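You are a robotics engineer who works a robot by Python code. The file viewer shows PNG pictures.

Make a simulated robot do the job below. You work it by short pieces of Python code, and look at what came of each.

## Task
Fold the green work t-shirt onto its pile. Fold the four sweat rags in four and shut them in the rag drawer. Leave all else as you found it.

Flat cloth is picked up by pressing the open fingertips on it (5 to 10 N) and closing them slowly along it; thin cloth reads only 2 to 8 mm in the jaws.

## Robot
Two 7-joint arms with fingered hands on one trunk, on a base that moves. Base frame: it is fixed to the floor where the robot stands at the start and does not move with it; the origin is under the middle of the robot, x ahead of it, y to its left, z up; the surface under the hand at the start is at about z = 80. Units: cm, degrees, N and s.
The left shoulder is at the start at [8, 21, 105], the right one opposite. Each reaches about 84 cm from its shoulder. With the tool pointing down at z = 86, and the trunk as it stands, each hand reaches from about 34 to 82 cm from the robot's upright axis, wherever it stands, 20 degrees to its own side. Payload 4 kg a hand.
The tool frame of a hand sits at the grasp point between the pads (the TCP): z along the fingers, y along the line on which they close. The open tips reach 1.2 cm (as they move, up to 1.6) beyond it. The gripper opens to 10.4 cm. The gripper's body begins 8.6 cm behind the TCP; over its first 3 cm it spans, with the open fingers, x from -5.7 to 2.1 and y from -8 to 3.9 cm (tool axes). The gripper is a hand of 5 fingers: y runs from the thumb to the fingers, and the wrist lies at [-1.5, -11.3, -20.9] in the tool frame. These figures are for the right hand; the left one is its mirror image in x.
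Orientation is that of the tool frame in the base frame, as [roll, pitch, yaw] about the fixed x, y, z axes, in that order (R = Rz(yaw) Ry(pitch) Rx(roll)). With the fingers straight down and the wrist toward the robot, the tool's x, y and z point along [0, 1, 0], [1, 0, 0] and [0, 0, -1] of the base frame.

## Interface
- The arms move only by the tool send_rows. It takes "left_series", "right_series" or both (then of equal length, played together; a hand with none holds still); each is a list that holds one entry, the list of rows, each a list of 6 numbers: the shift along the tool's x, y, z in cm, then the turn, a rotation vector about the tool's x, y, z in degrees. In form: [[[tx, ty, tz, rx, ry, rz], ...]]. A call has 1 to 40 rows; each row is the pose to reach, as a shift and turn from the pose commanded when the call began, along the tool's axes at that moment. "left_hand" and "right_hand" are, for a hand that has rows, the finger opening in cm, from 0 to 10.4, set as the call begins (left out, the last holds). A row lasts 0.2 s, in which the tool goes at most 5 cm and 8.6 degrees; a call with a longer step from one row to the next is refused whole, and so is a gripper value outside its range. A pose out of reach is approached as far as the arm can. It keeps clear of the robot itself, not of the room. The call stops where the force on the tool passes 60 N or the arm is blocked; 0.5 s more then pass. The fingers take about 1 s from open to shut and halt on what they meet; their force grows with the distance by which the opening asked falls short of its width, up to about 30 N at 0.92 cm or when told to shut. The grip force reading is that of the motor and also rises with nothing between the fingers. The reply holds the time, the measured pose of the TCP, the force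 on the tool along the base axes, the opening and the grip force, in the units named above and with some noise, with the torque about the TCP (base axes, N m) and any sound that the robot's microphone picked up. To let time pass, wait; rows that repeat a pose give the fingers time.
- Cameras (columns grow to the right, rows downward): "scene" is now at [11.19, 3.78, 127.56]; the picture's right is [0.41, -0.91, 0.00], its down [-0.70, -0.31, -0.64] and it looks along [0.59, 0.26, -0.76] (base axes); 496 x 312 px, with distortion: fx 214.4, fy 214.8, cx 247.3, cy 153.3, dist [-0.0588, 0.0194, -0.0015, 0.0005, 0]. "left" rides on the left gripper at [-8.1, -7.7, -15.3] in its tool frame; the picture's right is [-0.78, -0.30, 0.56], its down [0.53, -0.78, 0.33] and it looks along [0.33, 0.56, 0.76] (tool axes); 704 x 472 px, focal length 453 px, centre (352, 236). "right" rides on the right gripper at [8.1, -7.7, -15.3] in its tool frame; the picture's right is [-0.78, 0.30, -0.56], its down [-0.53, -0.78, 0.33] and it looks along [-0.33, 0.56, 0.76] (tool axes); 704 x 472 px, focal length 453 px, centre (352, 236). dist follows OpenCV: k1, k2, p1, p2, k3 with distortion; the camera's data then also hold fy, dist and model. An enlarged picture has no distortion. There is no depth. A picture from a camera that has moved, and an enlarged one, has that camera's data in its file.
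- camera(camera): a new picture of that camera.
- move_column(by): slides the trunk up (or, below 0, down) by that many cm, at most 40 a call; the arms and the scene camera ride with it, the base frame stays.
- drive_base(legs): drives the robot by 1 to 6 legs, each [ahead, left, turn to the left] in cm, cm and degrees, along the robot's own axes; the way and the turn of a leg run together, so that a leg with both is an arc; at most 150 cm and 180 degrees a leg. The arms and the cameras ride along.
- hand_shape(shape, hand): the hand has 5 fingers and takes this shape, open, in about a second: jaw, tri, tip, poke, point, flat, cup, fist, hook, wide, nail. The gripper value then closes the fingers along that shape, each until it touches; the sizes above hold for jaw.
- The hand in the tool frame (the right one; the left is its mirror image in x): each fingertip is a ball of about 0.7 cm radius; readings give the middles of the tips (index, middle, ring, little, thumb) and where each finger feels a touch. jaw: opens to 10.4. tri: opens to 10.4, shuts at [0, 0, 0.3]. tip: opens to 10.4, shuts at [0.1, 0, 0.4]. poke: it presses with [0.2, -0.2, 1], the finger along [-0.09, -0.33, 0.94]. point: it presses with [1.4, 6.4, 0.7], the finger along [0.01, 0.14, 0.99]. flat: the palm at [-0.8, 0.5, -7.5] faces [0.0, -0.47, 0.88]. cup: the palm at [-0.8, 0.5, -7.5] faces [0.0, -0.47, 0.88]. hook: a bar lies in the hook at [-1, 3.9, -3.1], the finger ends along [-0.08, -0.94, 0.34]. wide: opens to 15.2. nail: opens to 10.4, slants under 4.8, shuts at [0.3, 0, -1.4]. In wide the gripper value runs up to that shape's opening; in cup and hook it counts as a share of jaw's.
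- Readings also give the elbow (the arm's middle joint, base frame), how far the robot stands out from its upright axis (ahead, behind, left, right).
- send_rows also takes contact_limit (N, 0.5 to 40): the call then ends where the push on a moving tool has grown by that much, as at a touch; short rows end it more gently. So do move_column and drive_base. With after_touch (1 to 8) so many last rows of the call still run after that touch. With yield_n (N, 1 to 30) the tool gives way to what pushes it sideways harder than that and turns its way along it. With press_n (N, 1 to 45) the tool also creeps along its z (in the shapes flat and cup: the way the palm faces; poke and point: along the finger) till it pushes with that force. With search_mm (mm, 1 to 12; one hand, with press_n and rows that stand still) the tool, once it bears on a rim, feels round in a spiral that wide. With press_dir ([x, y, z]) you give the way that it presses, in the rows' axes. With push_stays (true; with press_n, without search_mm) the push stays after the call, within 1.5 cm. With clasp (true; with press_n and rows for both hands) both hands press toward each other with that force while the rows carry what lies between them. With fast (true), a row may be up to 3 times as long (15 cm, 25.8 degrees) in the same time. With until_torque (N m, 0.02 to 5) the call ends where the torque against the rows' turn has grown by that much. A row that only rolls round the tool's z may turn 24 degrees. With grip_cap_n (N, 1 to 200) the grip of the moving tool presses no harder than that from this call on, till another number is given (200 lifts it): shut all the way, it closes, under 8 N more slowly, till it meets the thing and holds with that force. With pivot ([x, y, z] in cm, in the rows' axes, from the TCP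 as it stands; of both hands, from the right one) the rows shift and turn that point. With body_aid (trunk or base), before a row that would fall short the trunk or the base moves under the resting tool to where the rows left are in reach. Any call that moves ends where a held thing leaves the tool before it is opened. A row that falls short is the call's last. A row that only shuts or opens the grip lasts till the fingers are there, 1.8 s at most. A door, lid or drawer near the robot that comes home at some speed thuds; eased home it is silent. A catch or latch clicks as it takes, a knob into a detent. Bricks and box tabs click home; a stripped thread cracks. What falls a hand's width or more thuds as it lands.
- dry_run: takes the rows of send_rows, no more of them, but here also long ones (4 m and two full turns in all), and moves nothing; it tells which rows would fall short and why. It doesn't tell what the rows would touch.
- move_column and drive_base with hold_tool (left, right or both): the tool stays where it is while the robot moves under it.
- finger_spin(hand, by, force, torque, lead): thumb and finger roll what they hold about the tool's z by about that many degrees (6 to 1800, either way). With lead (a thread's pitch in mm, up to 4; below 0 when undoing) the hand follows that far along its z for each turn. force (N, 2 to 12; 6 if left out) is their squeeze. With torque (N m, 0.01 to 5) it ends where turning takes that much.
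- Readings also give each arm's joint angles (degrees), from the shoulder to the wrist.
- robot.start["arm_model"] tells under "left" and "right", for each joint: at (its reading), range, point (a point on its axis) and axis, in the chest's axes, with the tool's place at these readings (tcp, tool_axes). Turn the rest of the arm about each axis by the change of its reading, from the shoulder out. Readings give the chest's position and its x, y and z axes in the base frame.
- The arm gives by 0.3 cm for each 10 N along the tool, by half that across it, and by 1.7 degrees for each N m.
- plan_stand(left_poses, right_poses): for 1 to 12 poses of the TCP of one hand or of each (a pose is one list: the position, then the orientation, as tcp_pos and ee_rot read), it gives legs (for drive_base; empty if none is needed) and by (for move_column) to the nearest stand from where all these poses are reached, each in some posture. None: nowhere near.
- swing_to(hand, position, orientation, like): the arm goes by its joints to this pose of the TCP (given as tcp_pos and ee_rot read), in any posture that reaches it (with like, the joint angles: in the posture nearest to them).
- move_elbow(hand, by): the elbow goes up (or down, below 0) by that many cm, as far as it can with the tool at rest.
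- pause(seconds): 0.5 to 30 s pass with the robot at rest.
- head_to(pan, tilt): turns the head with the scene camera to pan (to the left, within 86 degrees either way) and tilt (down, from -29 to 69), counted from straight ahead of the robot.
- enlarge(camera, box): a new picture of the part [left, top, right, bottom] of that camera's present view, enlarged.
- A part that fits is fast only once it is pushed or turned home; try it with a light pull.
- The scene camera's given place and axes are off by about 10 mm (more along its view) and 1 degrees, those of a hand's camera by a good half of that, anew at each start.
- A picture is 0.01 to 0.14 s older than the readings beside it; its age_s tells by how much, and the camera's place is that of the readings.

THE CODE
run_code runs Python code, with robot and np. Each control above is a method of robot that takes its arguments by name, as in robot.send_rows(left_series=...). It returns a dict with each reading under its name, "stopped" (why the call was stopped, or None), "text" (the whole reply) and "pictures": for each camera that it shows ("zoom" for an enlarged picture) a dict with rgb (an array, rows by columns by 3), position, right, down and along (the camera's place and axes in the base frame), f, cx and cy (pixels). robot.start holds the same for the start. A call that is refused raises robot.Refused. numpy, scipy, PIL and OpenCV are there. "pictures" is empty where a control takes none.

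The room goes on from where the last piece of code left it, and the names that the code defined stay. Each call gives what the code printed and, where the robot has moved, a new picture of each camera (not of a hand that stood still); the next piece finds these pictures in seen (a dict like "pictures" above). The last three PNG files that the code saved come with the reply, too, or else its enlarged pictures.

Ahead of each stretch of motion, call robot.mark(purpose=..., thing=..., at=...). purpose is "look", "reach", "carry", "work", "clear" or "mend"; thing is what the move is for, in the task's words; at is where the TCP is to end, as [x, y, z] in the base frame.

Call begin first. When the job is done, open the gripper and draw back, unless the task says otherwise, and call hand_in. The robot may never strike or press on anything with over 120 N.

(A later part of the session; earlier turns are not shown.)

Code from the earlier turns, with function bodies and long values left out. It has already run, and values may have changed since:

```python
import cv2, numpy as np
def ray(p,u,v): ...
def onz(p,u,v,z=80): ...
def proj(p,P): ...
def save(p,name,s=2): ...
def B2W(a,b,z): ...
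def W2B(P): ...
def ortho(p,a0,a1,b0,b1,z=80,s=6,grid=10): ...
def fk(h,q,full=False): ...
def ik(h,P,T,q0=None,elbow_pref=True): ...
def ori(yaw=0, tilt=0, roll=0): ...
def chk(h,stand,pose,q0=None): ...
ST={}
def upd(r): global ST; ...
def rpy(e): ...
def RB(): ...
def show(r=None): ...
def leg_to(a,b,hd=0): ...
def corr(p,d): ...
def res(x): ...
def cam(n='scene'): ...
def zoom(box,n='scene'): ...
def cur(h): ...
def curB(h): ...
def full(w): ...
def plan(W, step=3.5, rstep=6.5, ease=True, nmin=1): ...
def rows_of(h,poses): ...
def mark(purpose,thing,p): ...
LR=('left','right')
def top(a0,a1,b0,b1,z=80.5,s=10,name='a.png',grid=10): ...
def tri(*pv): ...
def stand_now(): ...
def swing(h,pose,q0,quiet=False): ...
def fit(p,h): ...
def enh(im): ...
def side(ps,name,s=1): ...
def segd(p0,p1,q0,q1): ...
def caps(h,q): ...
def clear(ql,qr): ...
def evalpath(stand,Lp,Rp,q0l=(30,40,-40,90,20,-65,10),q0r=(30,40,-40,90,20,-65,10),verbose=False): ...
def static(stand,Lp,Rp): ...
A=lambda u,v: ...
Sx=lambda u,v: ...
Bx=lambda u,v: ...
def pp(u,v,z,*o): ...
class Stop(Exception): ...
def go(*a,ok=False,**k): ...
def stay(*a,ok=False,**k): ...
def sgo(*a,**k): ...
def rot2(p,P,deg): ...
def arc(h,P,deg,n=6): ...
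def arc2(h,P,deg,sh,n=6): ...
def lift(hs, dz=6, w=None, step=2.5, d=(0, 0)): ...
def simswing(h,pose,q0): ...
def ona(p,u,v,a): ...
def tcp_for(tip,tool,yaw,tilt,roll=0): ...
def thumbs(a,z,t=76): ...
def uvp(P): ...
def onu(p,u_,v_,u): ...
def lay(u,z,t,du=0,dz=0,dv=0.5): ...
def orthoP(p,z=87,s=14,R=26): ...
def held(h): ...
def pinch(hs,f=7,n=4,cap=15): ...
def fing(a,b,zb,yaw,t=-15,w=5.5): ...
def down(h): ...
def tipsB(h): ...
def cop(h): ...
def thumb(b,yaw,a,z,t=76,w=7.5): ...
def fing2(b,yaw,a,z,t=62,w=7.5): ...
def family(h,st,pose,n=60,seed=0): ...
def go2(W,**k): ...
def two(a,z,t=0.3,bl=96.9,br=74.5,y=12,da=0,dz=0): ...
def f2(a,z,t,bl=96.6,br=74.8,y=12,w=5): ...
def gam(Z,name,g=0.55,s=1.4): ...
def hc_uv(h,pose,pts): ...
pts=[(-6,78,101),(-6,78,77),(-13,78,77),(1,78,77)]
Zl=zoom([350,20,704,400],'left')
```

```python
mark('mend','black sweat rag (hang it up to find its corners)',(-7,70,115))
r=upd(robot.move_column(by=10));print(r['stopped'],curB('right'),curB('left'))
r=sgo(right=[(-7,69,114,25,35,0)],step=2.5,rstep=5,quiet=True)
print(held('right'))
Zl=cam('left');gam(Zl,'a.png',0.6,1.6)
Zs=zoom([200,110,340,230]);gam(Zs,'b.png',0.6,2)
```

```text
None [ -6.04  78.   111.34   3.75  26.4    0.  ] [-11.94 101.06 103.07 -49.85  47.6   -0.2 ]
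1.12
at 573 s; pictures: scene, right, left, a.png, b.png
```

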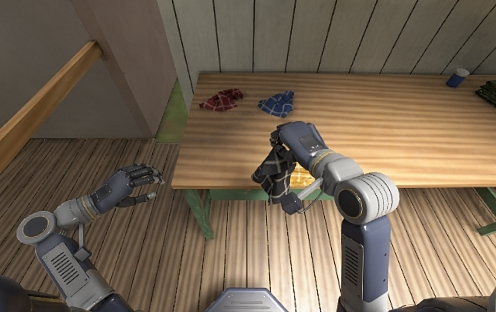

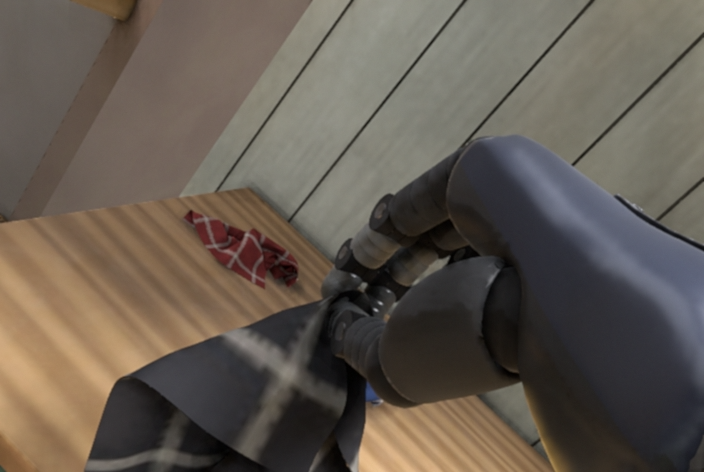

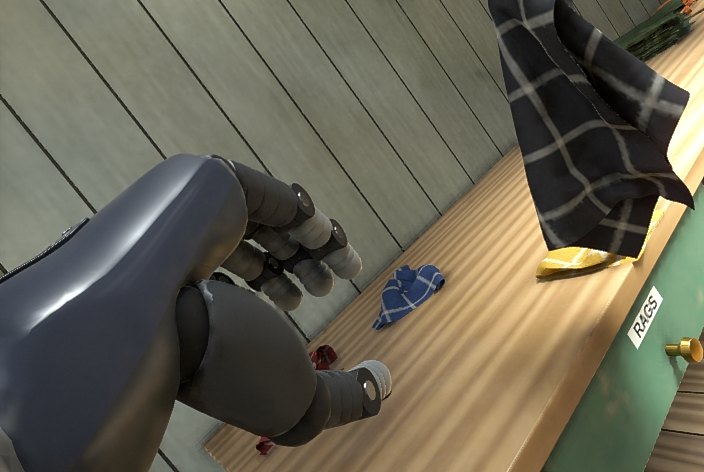

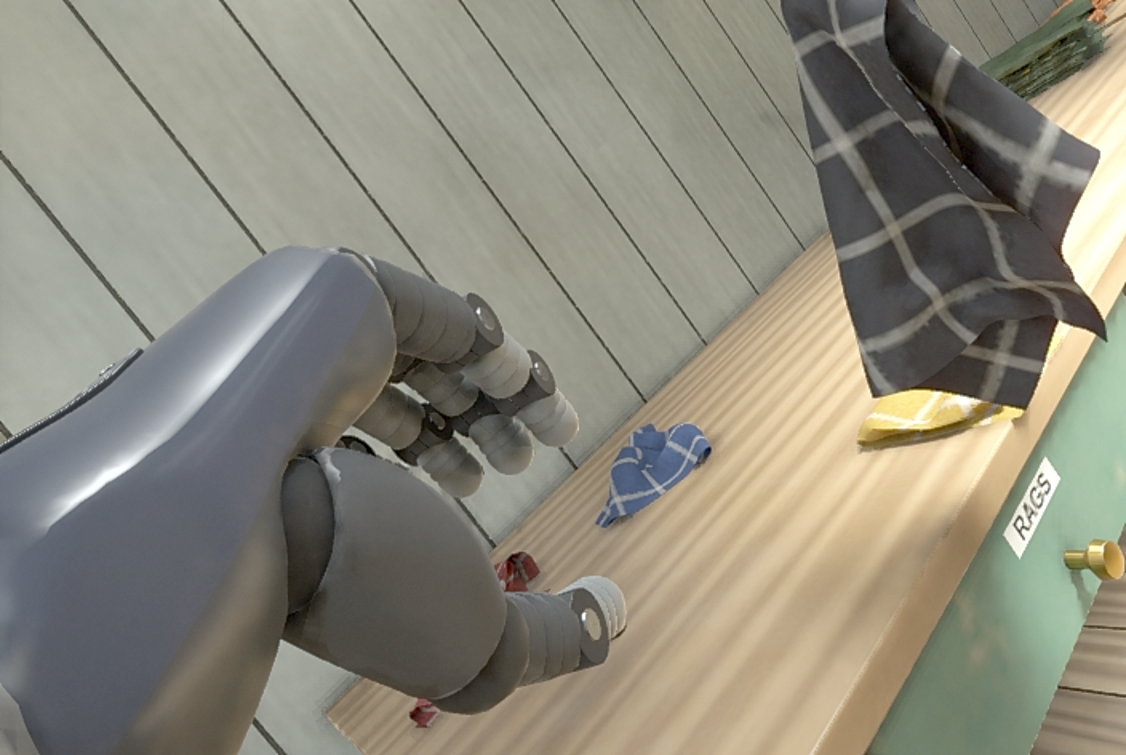

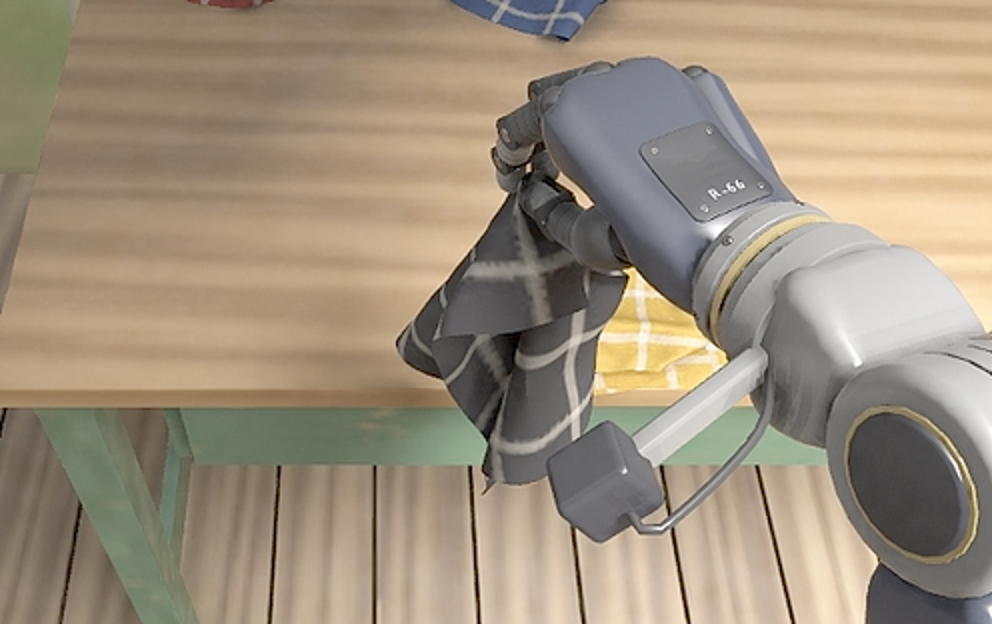

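```python
print('tip',tri((Zl,(694,210)),(Zs,(484/2,493/2))))
print('lobe',tri((Zl,(548,249)),(Zs,(398/2,345/2))))
def epi(pA,uvA,pB,ds=(20,25,30,35,40,45,50,55)):
    o=np.array(pA['position']);d=ray(pA,*uvA);d=d/np.linalg.norm(d)
    for t in ds: print('  ',t,np.round(W2B(o+d*t),1),np.round(proj(pB,[o+d*t])[0]*2))
print('corner2');epi(Zl,(689,94),Zs,(38,41,44,47,50,53))
print('corner3');epi(Zl,(639,257),Zs,(41,44,47,50,53,56,59))
gam(zoom([520,40,704,270],'left'),'a.png',0.5,1.7)
gam(zoom([245,140,305,210]),'b.png',0.5,2.4)
```

```text
tip [-10.44  69.68  88.4    0.09]
lobe [-0.71 75.12 90.82  0.35]
corner2
   38 [-15.9  73.9  98.7] [425. 507.]
   41 [-14.9  71.2  98. ] [474. 494.]
   44 [-13.9  68.5  97.3] [522. 481.]
   47 [-12.8  65.7  96.6] [568. 469.]
   50 [-11.8  63.   95.9] [612. 457.]
   53 [-10.7  60.3  95.2] [654. 446.]
corner3
   41 [-9.1 77.5 89.6] [360. 464.]
   44 [-7.6 75.2 88.3] [395. 452.]
   47 [-6.1 73.  86.9] [428. 441.]
   50 [-4.7 70.7 85.6] [460. 430.]
   53 [-3.2 68.4 84.3] [490. 420.]
   56 [-1.7 66.2 83. ] [519. 410.]
   59 [-0.3 63.9 81.7] [546. 400.]
at 574 s; pictures: a.png, b.png
```

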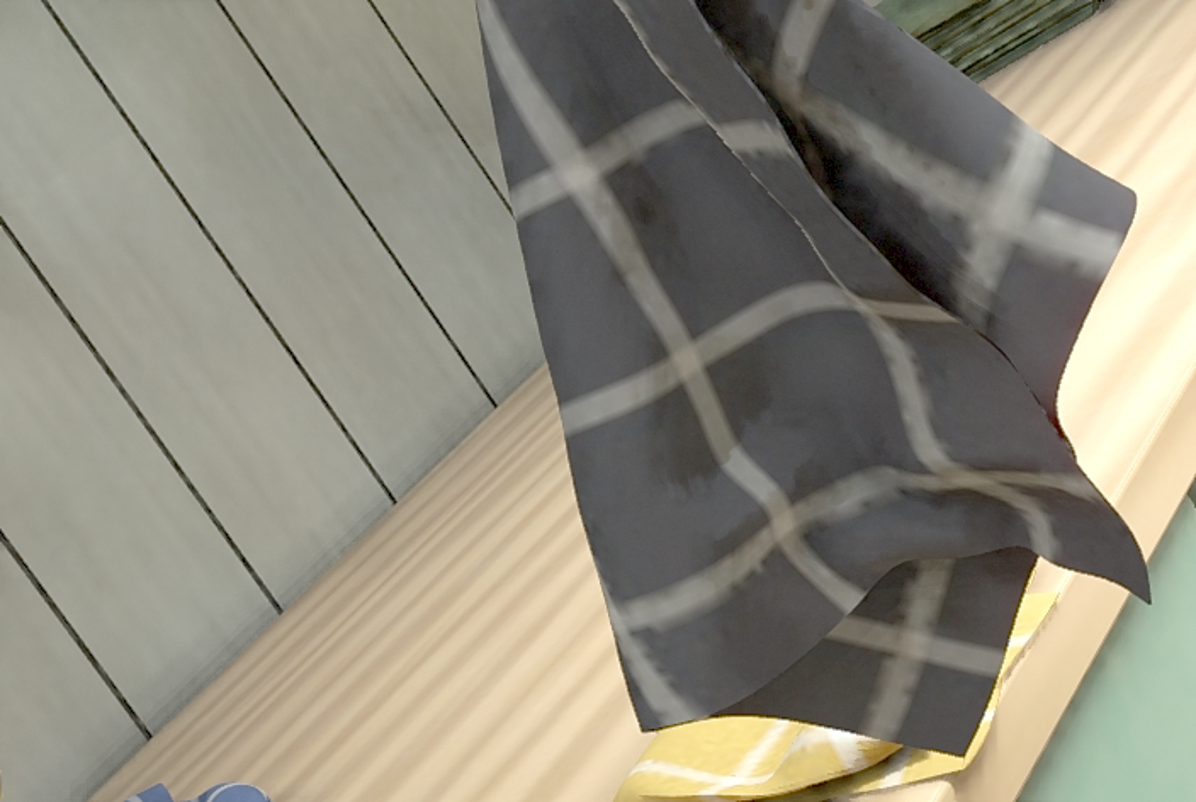

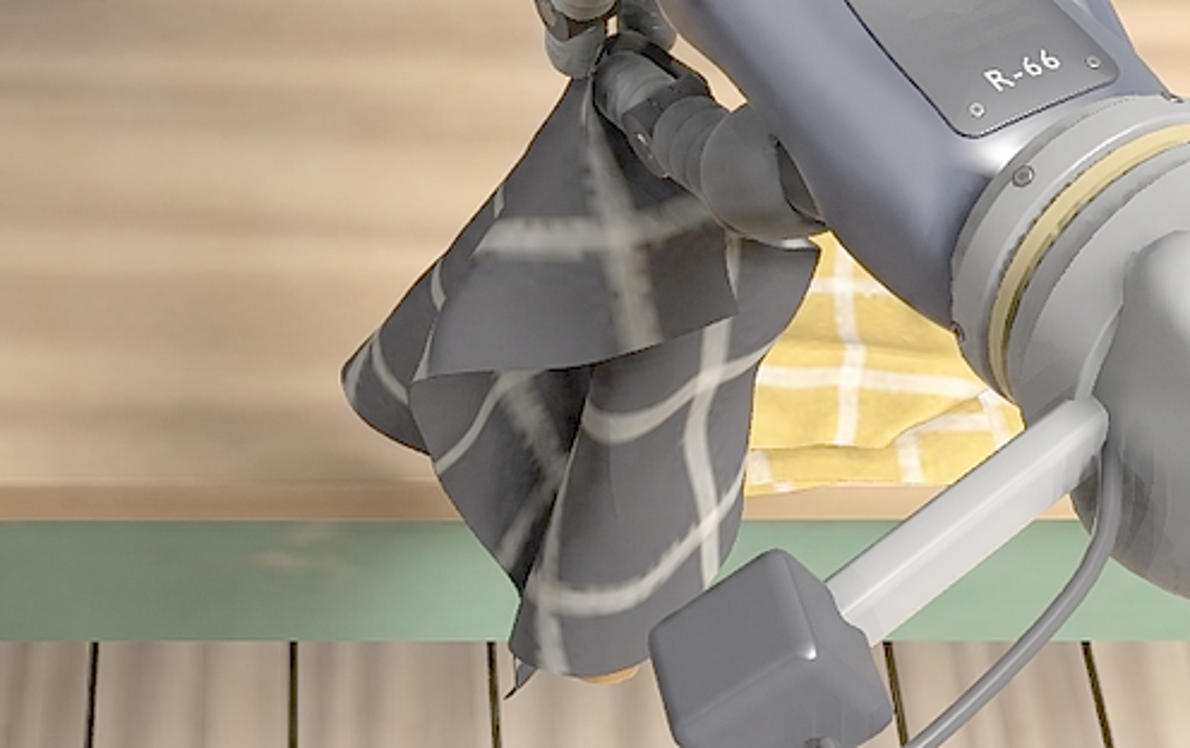

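```python
L=[(-11,94,99,-30,30,-25),(-8,84,94,-5,8,-65),(-6.5,77.5,92.3,6,0,-80)]
R=[(-6,67,115,10,35,0),(-5,65,116,-8,35,0),(-4,64,116,-20,35,0)]
print(evalpath(stand_now(),L,R,q0l=ST['left_joint angles'],q0r=ST['right_joint angles'],verbose=True))
d=go(L,R,step=2.5,rstep=6.5,dry=True)
```

```text
left [-11.  94.  99. -30.  30. -25.] [ 78. -12. -38. 111.  61. -87. -50.] e 0.0 el [-47.  90. 102.]
right [ -6.  67. 115.  10.  35.   0.] [ -9.   7. -12. 136. -10. -71.   8.] e 0.0 el [-42.  56. 101.]
left [ -8.  84.  94.  -5.   8. -65.] [ 81. -16. -53.  93.  61. -74. -20.] e 0.0 el [-47.  89. 102.]
right [ -5.  65. 116.  -8.  35.   0.] [-17.  14. -16. 131. -37. -82.  25.] e 0.0 el [-39.  57. 101.]
left [ -6.5  77.5  92.3   6.    0.  -80. ] [ 86. -22. -59.  80.  70. -67. -25.] e 0.0 el [-46.  86. 103.]
right [ -4.  64. 116. -20.  35.   0.] [-21.  19. -18. 124. -50. -90.  33.] e 0.0 el [-36.  58. 102.]
[ 0.  11.4 17.9 -5.9]
dry 19 rows: every row is in reach
left fingertips at the last pose, as now bent (base frame): [[5.9, 84.1, 92.9], [5.7, 84.4, 91.3], [5.5, 85.0, 89.8], [5.0, 86.4, 88.5], [1.0, 82.0, 92.4]]
right fingertips at the last pose, as now bent (base frame): [[11.1, 72.2, 116.2], [10.9, 70.4, 116.1], [10.6, 68.8, 116.3], [10.0, 67.3, 117.4], [9.9, 71.5, 115.8]]
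at 574 s; pictures: scene
```

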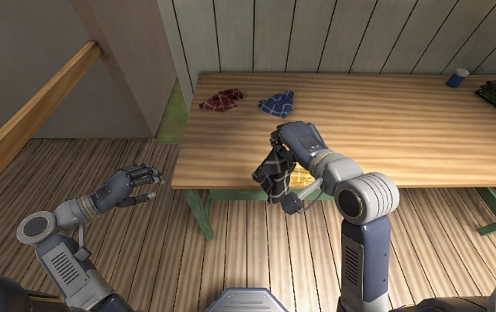

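```python
mark('mend','black sweat rag (take its next corner)',(-6,68,92.3))
r=go(L,R,lh=4.5,step=2.5,rstep=6.5,quiet=True)
print(held('right'),curB('left'),ST['left_joint angles'])
Zl=cam('left');gam(Zl,'a.png',0.6,1.6)
Zs=zoom([230,130,330,220]);gam(Zs,'b.png',0.6,2)
```

```text
1.12 [ -6.46  77.47  92.25   7.45  -1.2  -80.1 ] [80.9, -19.7, -57.5, 80.6, 72.9, -64.0, -23.7]
at 579 s; pictures: scene, right, left, a.png, b.png
```

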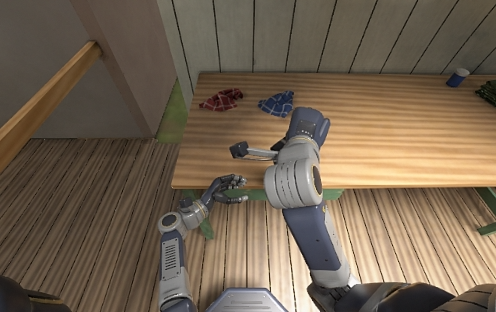

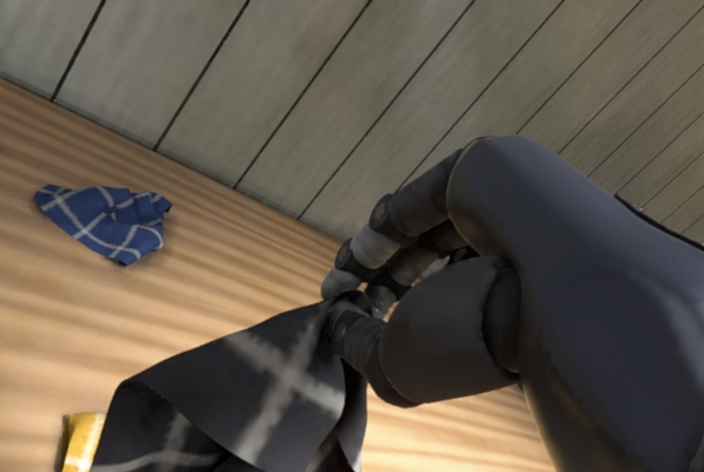

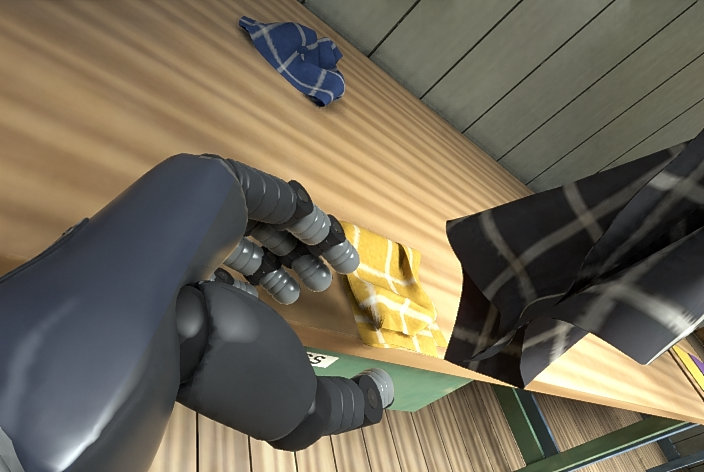

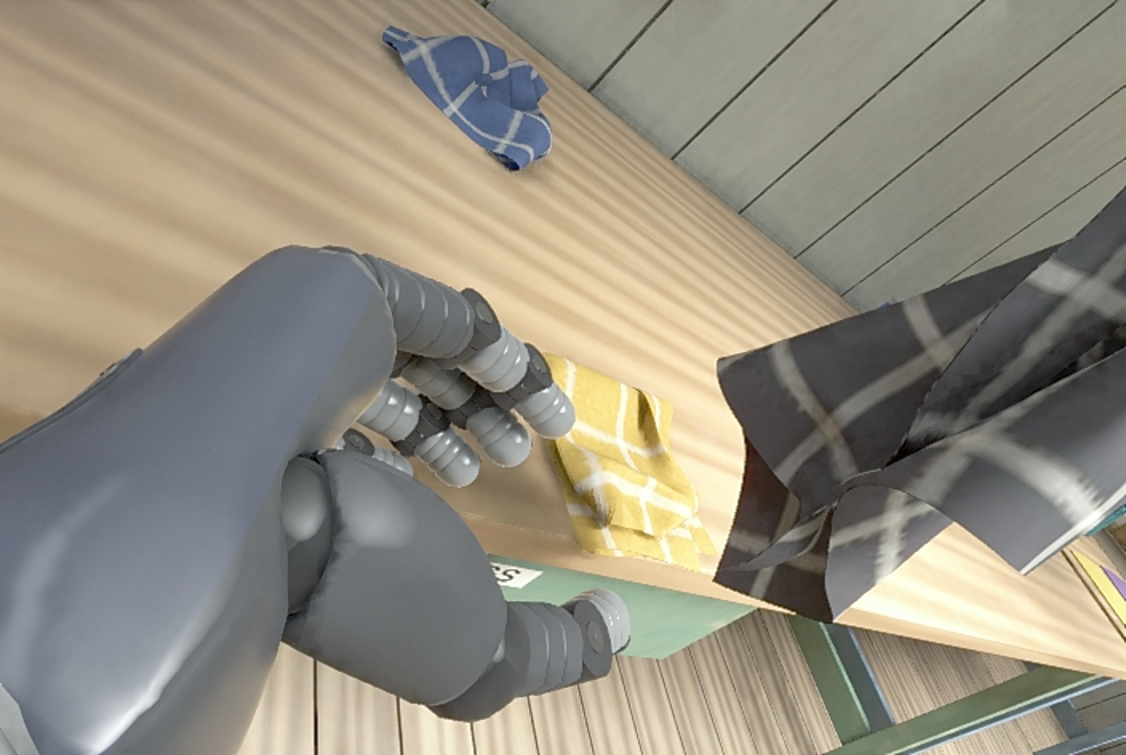

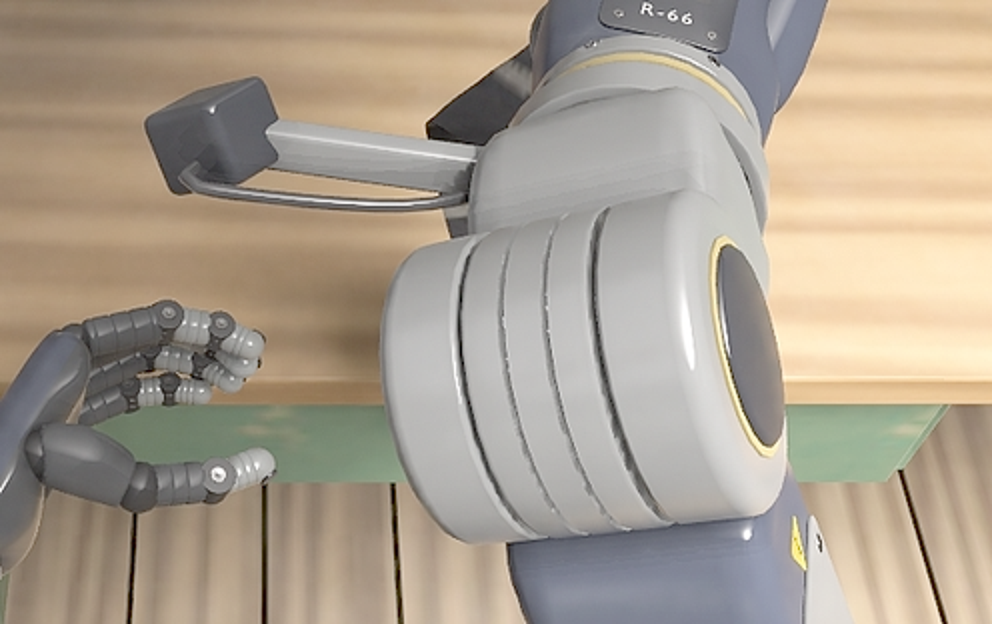

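```python
Z1=zoom([420,250,620,400],'left');gam(Z1,'a.png',0.45,1.7)
print(proj(Zl,[B2W(-5.95,66.9,90.4)]),proj(Z1,[B2W(-5.95,66.9,90.4)])*1.7,W2B(Zl['position']))
```

```text
[[451.11 360.84]] [[227.4 594.3]] [-15.8   90.26 103.18]
at 579 s; pictures: a.png
```

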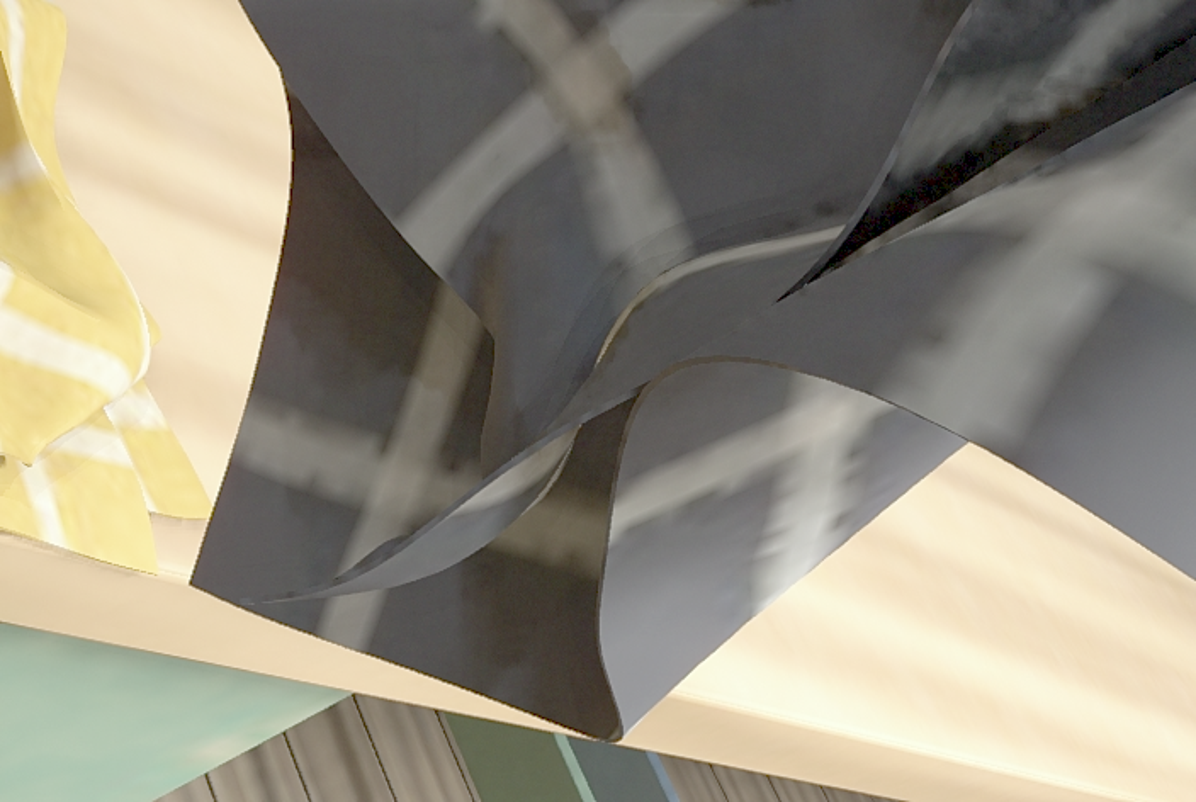

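```python
r=go(left=[(-6.3,71.5,92.7,6,0,-80)],step=2,quiet=True)
Z2=zoom([360,250,600,430],'left');gam(Z2,'a.png',0.45,1.7)
print(proj(Z2,[B2W(-5.95,66.9,90.4)])*1.7)
```

```text
[[146.81 448.91]]
at 582 s; pictures: scene, left, a.png
```

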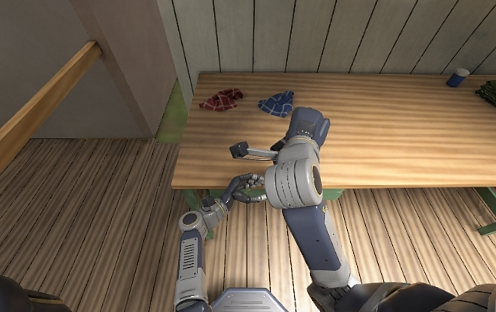

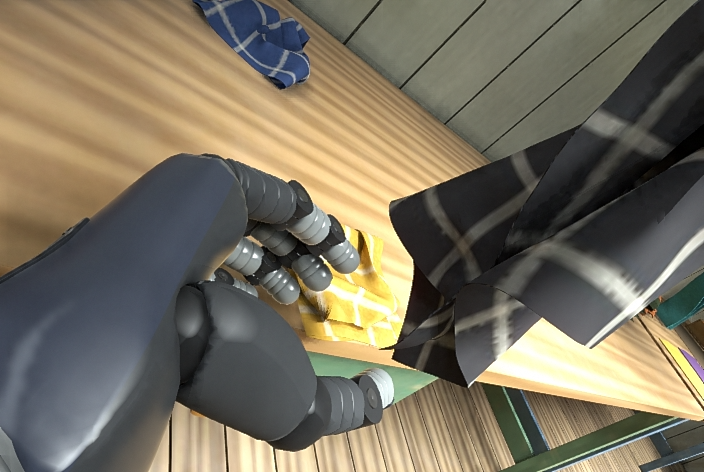

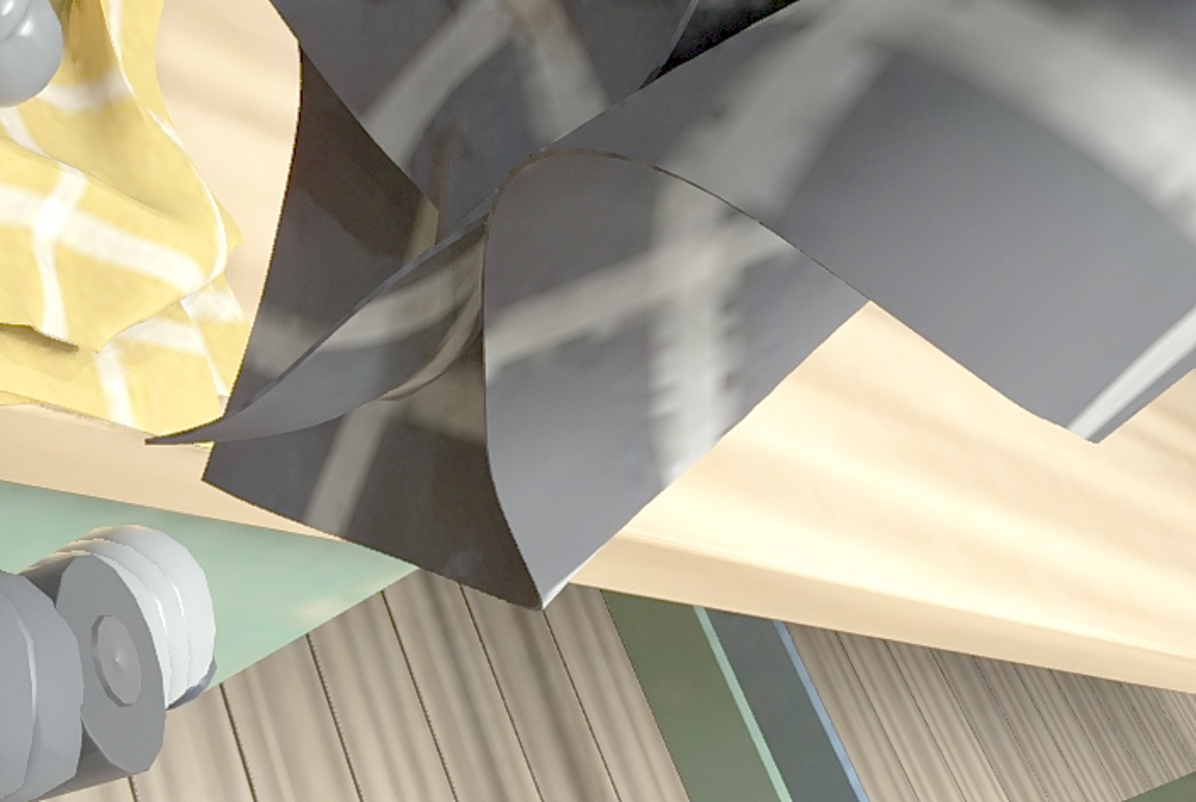

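```python
for n,u1,u2 in[('tipB',(250,603),(147,441)),('D?',(620,740),(543,607)),('C',(190,585),(204,480)),('arc top',(720,357),(570,150)),('cross light',(815,420),(690,270)),('B mid',(545,465),(420,300))]:
    print(n,tri((Z1,np.array(u1)/1.7),(Z2,np.array(u2)/1.7)))
print(tipsB('left'))
```

```text
tipB [-6.6  68.13 91.32  0.06]
D? [-7.69 61.42 91.55  0.13]
C [-2.24 58.6  85.21  0.23]
arc top [-7.07 68.89 97.22  0.24]
cross light [-6.5  64.49 96.3   0.01]
B mid [-6.55 67.27 94.55  0.08]
[[-3.5 71.2 93.4]
 [-3.6 71.5 91.8]
 [-3.5 72.2 90.4]
 [-3.4 73.6 88.9]
 [-9.4 70.9 92.9]]
at 582 s; pictures: none, as the robot has not moved
```

```python
r=go(left=[(-6.4,66.8,93.2,6,0,-80)],step=1.5,quiet=True)
Z2=zoom([280,200,540,420],'left')
r=stay(['left'],6,w=0,grip_cap_n=7.5,quiet=True,ok=True);r=stay(['left'],2,w=0,grip_cap_n=11,quiet=True,ok=True)
print(held('left'),ST['left_grasp_force'])
Z3=zoom([280,200,540,420],'left');side([Z2,Z3],'a.png')
```

```text
0.98 11.2
x offsets [   0  704 1408]
at 587 s; pictures: scene, left, a.png
```

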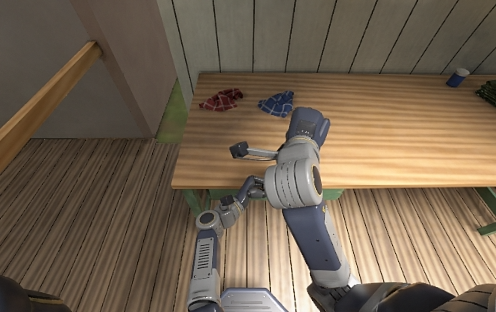

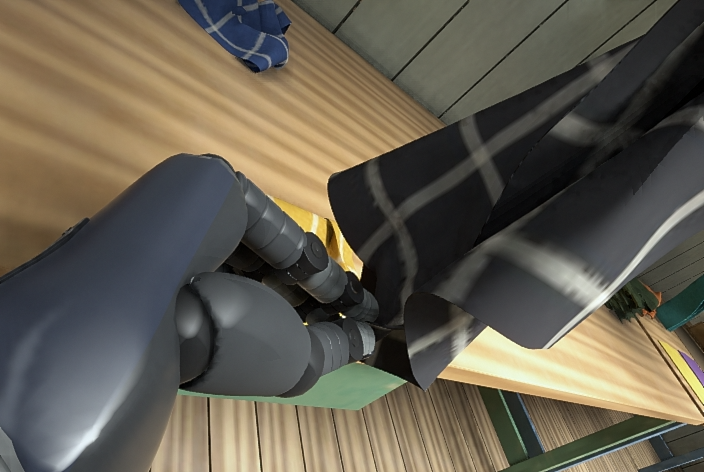

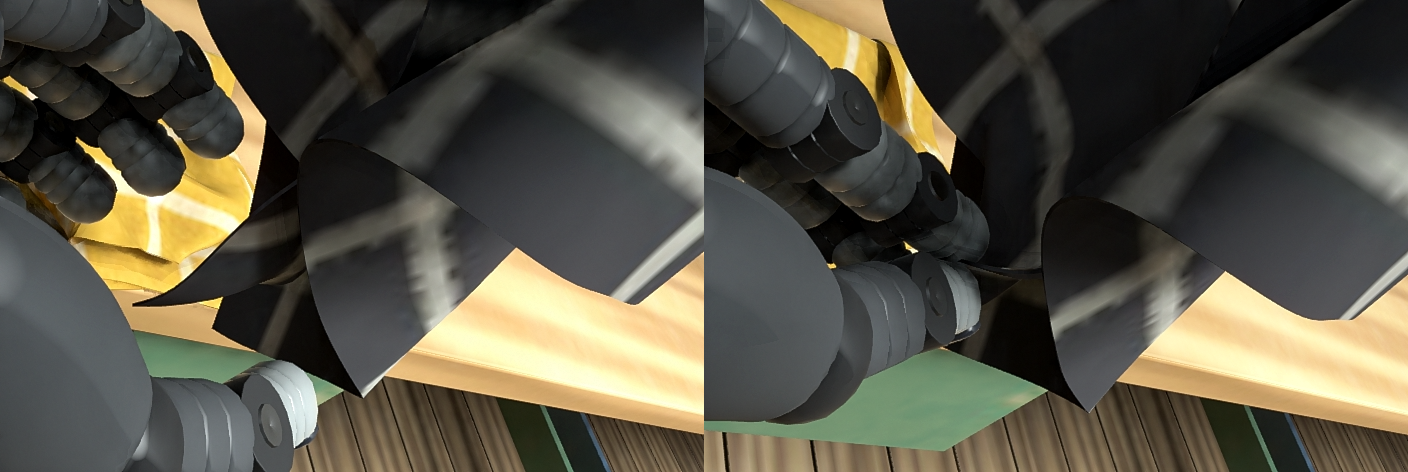

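```python
def spread(R0,R1,oL0,oL1,d=21.8,ang0=-83,ang1=11,n=5,da0=-2.4):
    Ls,Rs=[],[]
    for k in range(1,n+1):
        f=k/n;Rp=np.array(R0,float)+(np.array(R1,float)-R0)*f;an=np.radians(ang0+(ang1-ang0)*f)
        o=np.array(oL0,float)+(np.array(oL1,float)-oL0)*f
        Ls.append((Rp[0]+da0*(1-f),Rp[1]+d*np.cos(an),Rp[2]+d*np.sin(an),*o));Rs.append(tuple(Rp))
    return Ls,Rs
L,R=spread((-4,64,116,-20,35,0),(-6,74.5,106,12,28,0),(6,0,-80),(-12,28,0))
print(np.round(L,1));print(evalpath(stand_now(),L,R,q0l=ST['left_joint angles'],q0r=ST['right_joint angles']))
mark('work','black sweat rag (spread it)',L[-1])
r=sgo(L,R,step=2.5,rstep=6,quiet=True)
print([held(h) for h in LR])
Zs=zoom([160,130,310,240]);gam(Zs,'b.png',0.6,2)
```

```text
[[ -6.3  75.6  94.4   2.4   5.6 -64. ]
 [ -6.2  83.5  96.5  -1.2  11.2 -48. ]
 [ -6.2  89.8 100.2  -4.8  16.8 -32. ]
 [ -6.1  94.  105.   -8.4  22.4 -16. ]
 [ -6.   95.9 110.2 -12.   28.    0. ]]
[ 0.  14.9  7.1 -8.6]
[0.96, 1.12]
at 591 s; pictures: scene, right, left, b.png
```

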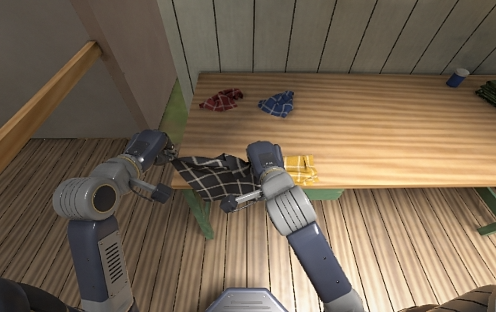

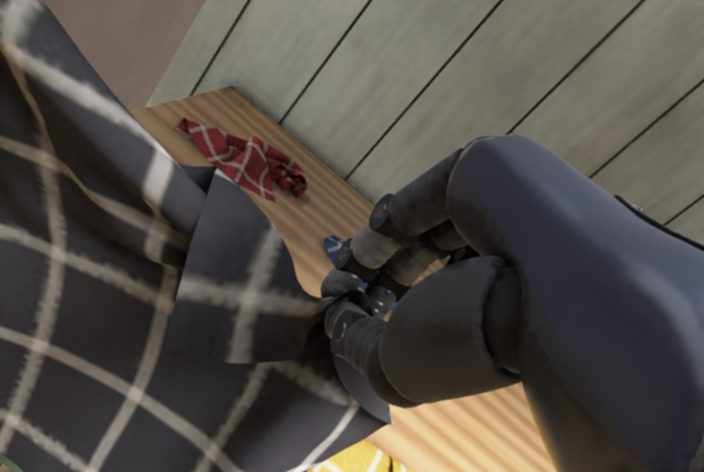

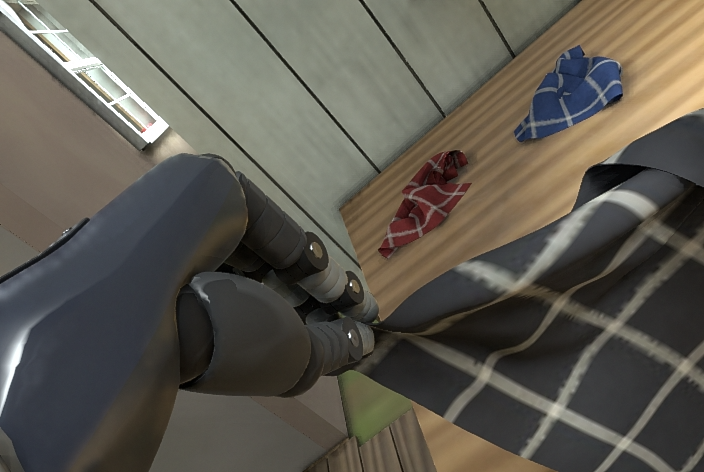

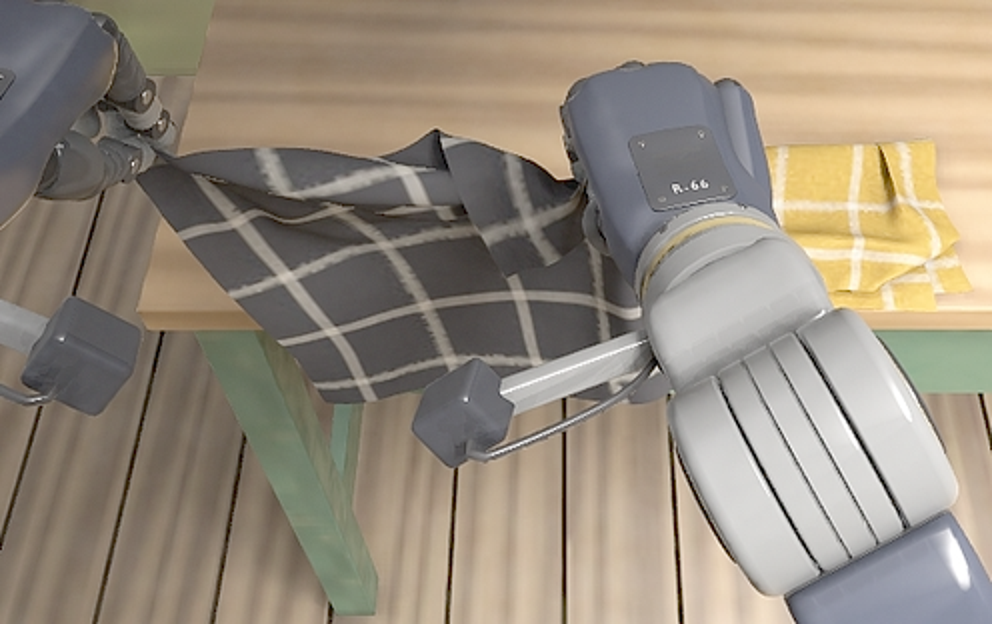

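```python
mark('work','black sweat rag (first fold)',(-5,85,101))
r=upd(robot.move_column(by=-7));print(r['stopped'],curB('right'),curB('left'))
L=[(-5.5,95.9,104.8,-12,28,0)];R=[(-5.5,74.4,99.7,68,10,-22)]
r=sgo(L,R,step=2.5,rstep=6,quiet=True)
print([held(h) for h in LR])
Zs=zoom([160,130,310,240]);gam(Zs,'b.png',0.6,2)
```

```text
None [-5.95 74.7  99.11 12.05 28.5  -0.1 ] [ -6.11  96.03 103.22 -11.85  28.2    0.2 ]
[0.96, 0.99]
at 597 s; pictures: scene, right, left, b.png
```

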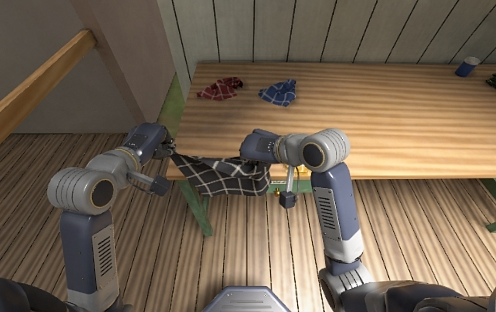

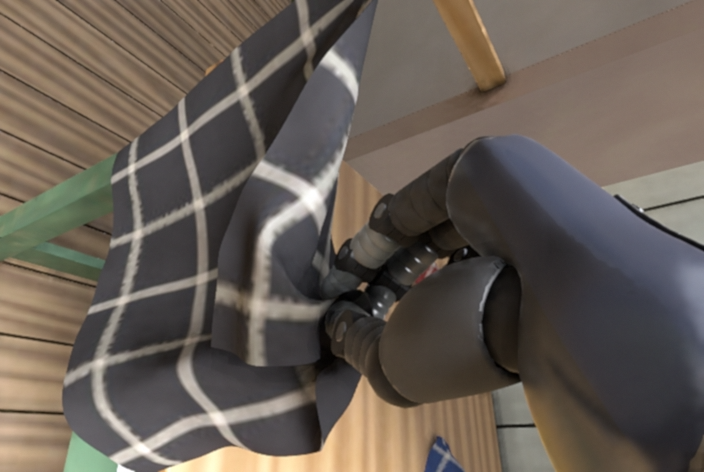

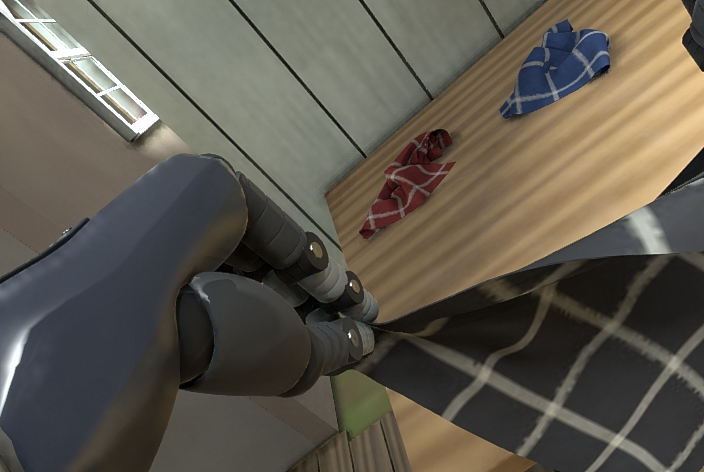

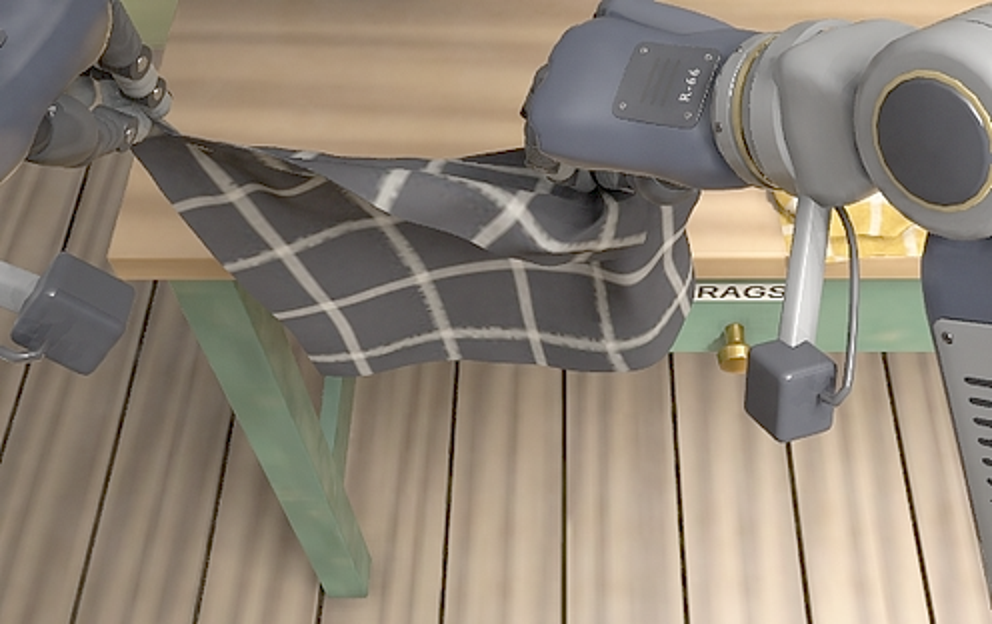

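```python
R=[(-3.5,74.4,99.4,35,20,-10),(1.5,74.4,98.7,22,24,0),(7.7,74.4,96.5,20,24,0),(13.5,74.4,92.2,20,23,0),(17.9,74.4,89.1,20,22,0)]
L=[(-3.5,95.9,104.6,-12,28,0),(1.6,95.9,103.9,-12,27,0),(9.6,95.9,101.3,-12,26,0),(17.1,95.9,95.9,-12,25,0),(22.2,95.9,92.0,-12,24,0)]
r=sgo(L,R,step=2.3,rstep=6,quiet=True)
print([held(h) for h in LR])
Z=top(-8,32,62,107,z=80.2,s=20,grid=5)
```

```text
[0.96, 1.15]
at 603 s; pictures: scene, right, left, a.png
```

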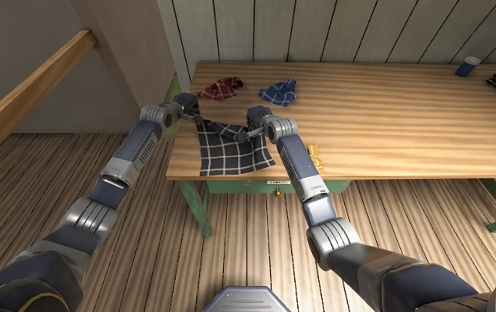

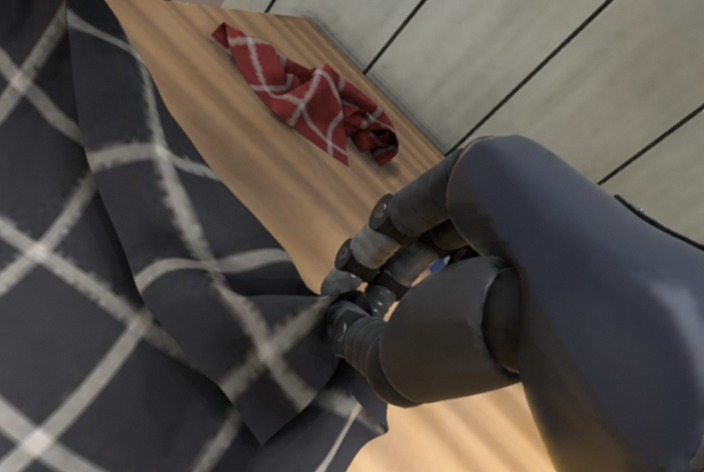

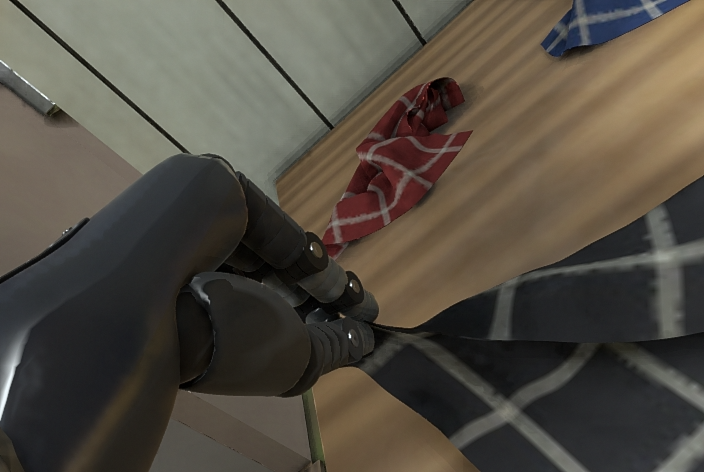

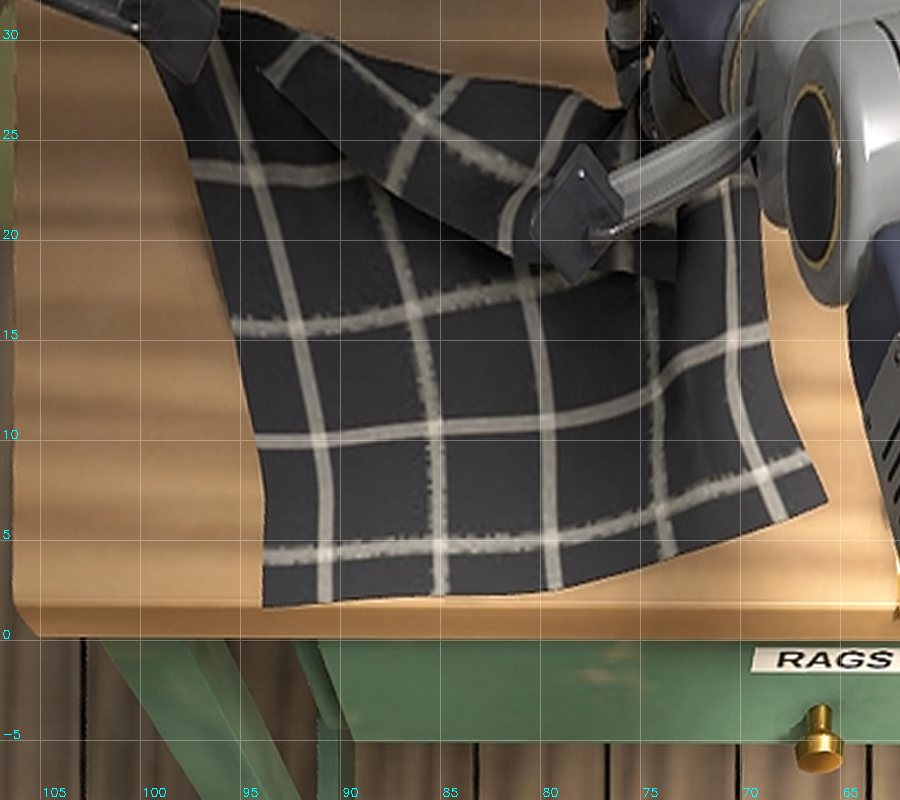

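```python
mark('mend','black sweat rag (lay it again, square)',(-5,85,102))
R=[(12,74.9,96,20,24,0),(3,74.9,101.5,20,25,0),(-4.5,74.9,101,20,27,0),(-4.5,74.9,97,20,27,0)]
L=[(15,95.9,101.5,-12,25,0),(3.5,95.9,108,-12,27,0),(-4.5,95.9,107.7,-12,28,0),(-4.5,95.9,103.7,-12,28,0)]
r=sgo(L,R,step=3,rstep=6,quiet=True)
Zs=zoom([160,130,310,240]);gam(Zs,'b.png',0.6,2)
mark('work','black sweat rag (first fold)',(15,85,90))
R=[(1,74.9,96.4,20,25,0),(6,74.9,94.3,20,24,0),(9.5,74.9,91.3,20,23,0),(11.7,74.9,88.8,20,22,0)]
L=[(1.1,95.9,103.1,-12,27,0),(8.2,95.9,100.6,-12,26,0),(13.6,95.9,96.6,-12,25,0),(17,95.9,92.9,-12,24,0)]
r=sgo(L,R,step=2.3,rstep=6,quiet=True)
print([held(h) for h in LR])
Z=top(-8,32,62,107,z=80.2,s=20,grid=5)
```

```text
[0.96, 1.15]
at 610 s; pictures: scene, right, left, b.png, a.png
```

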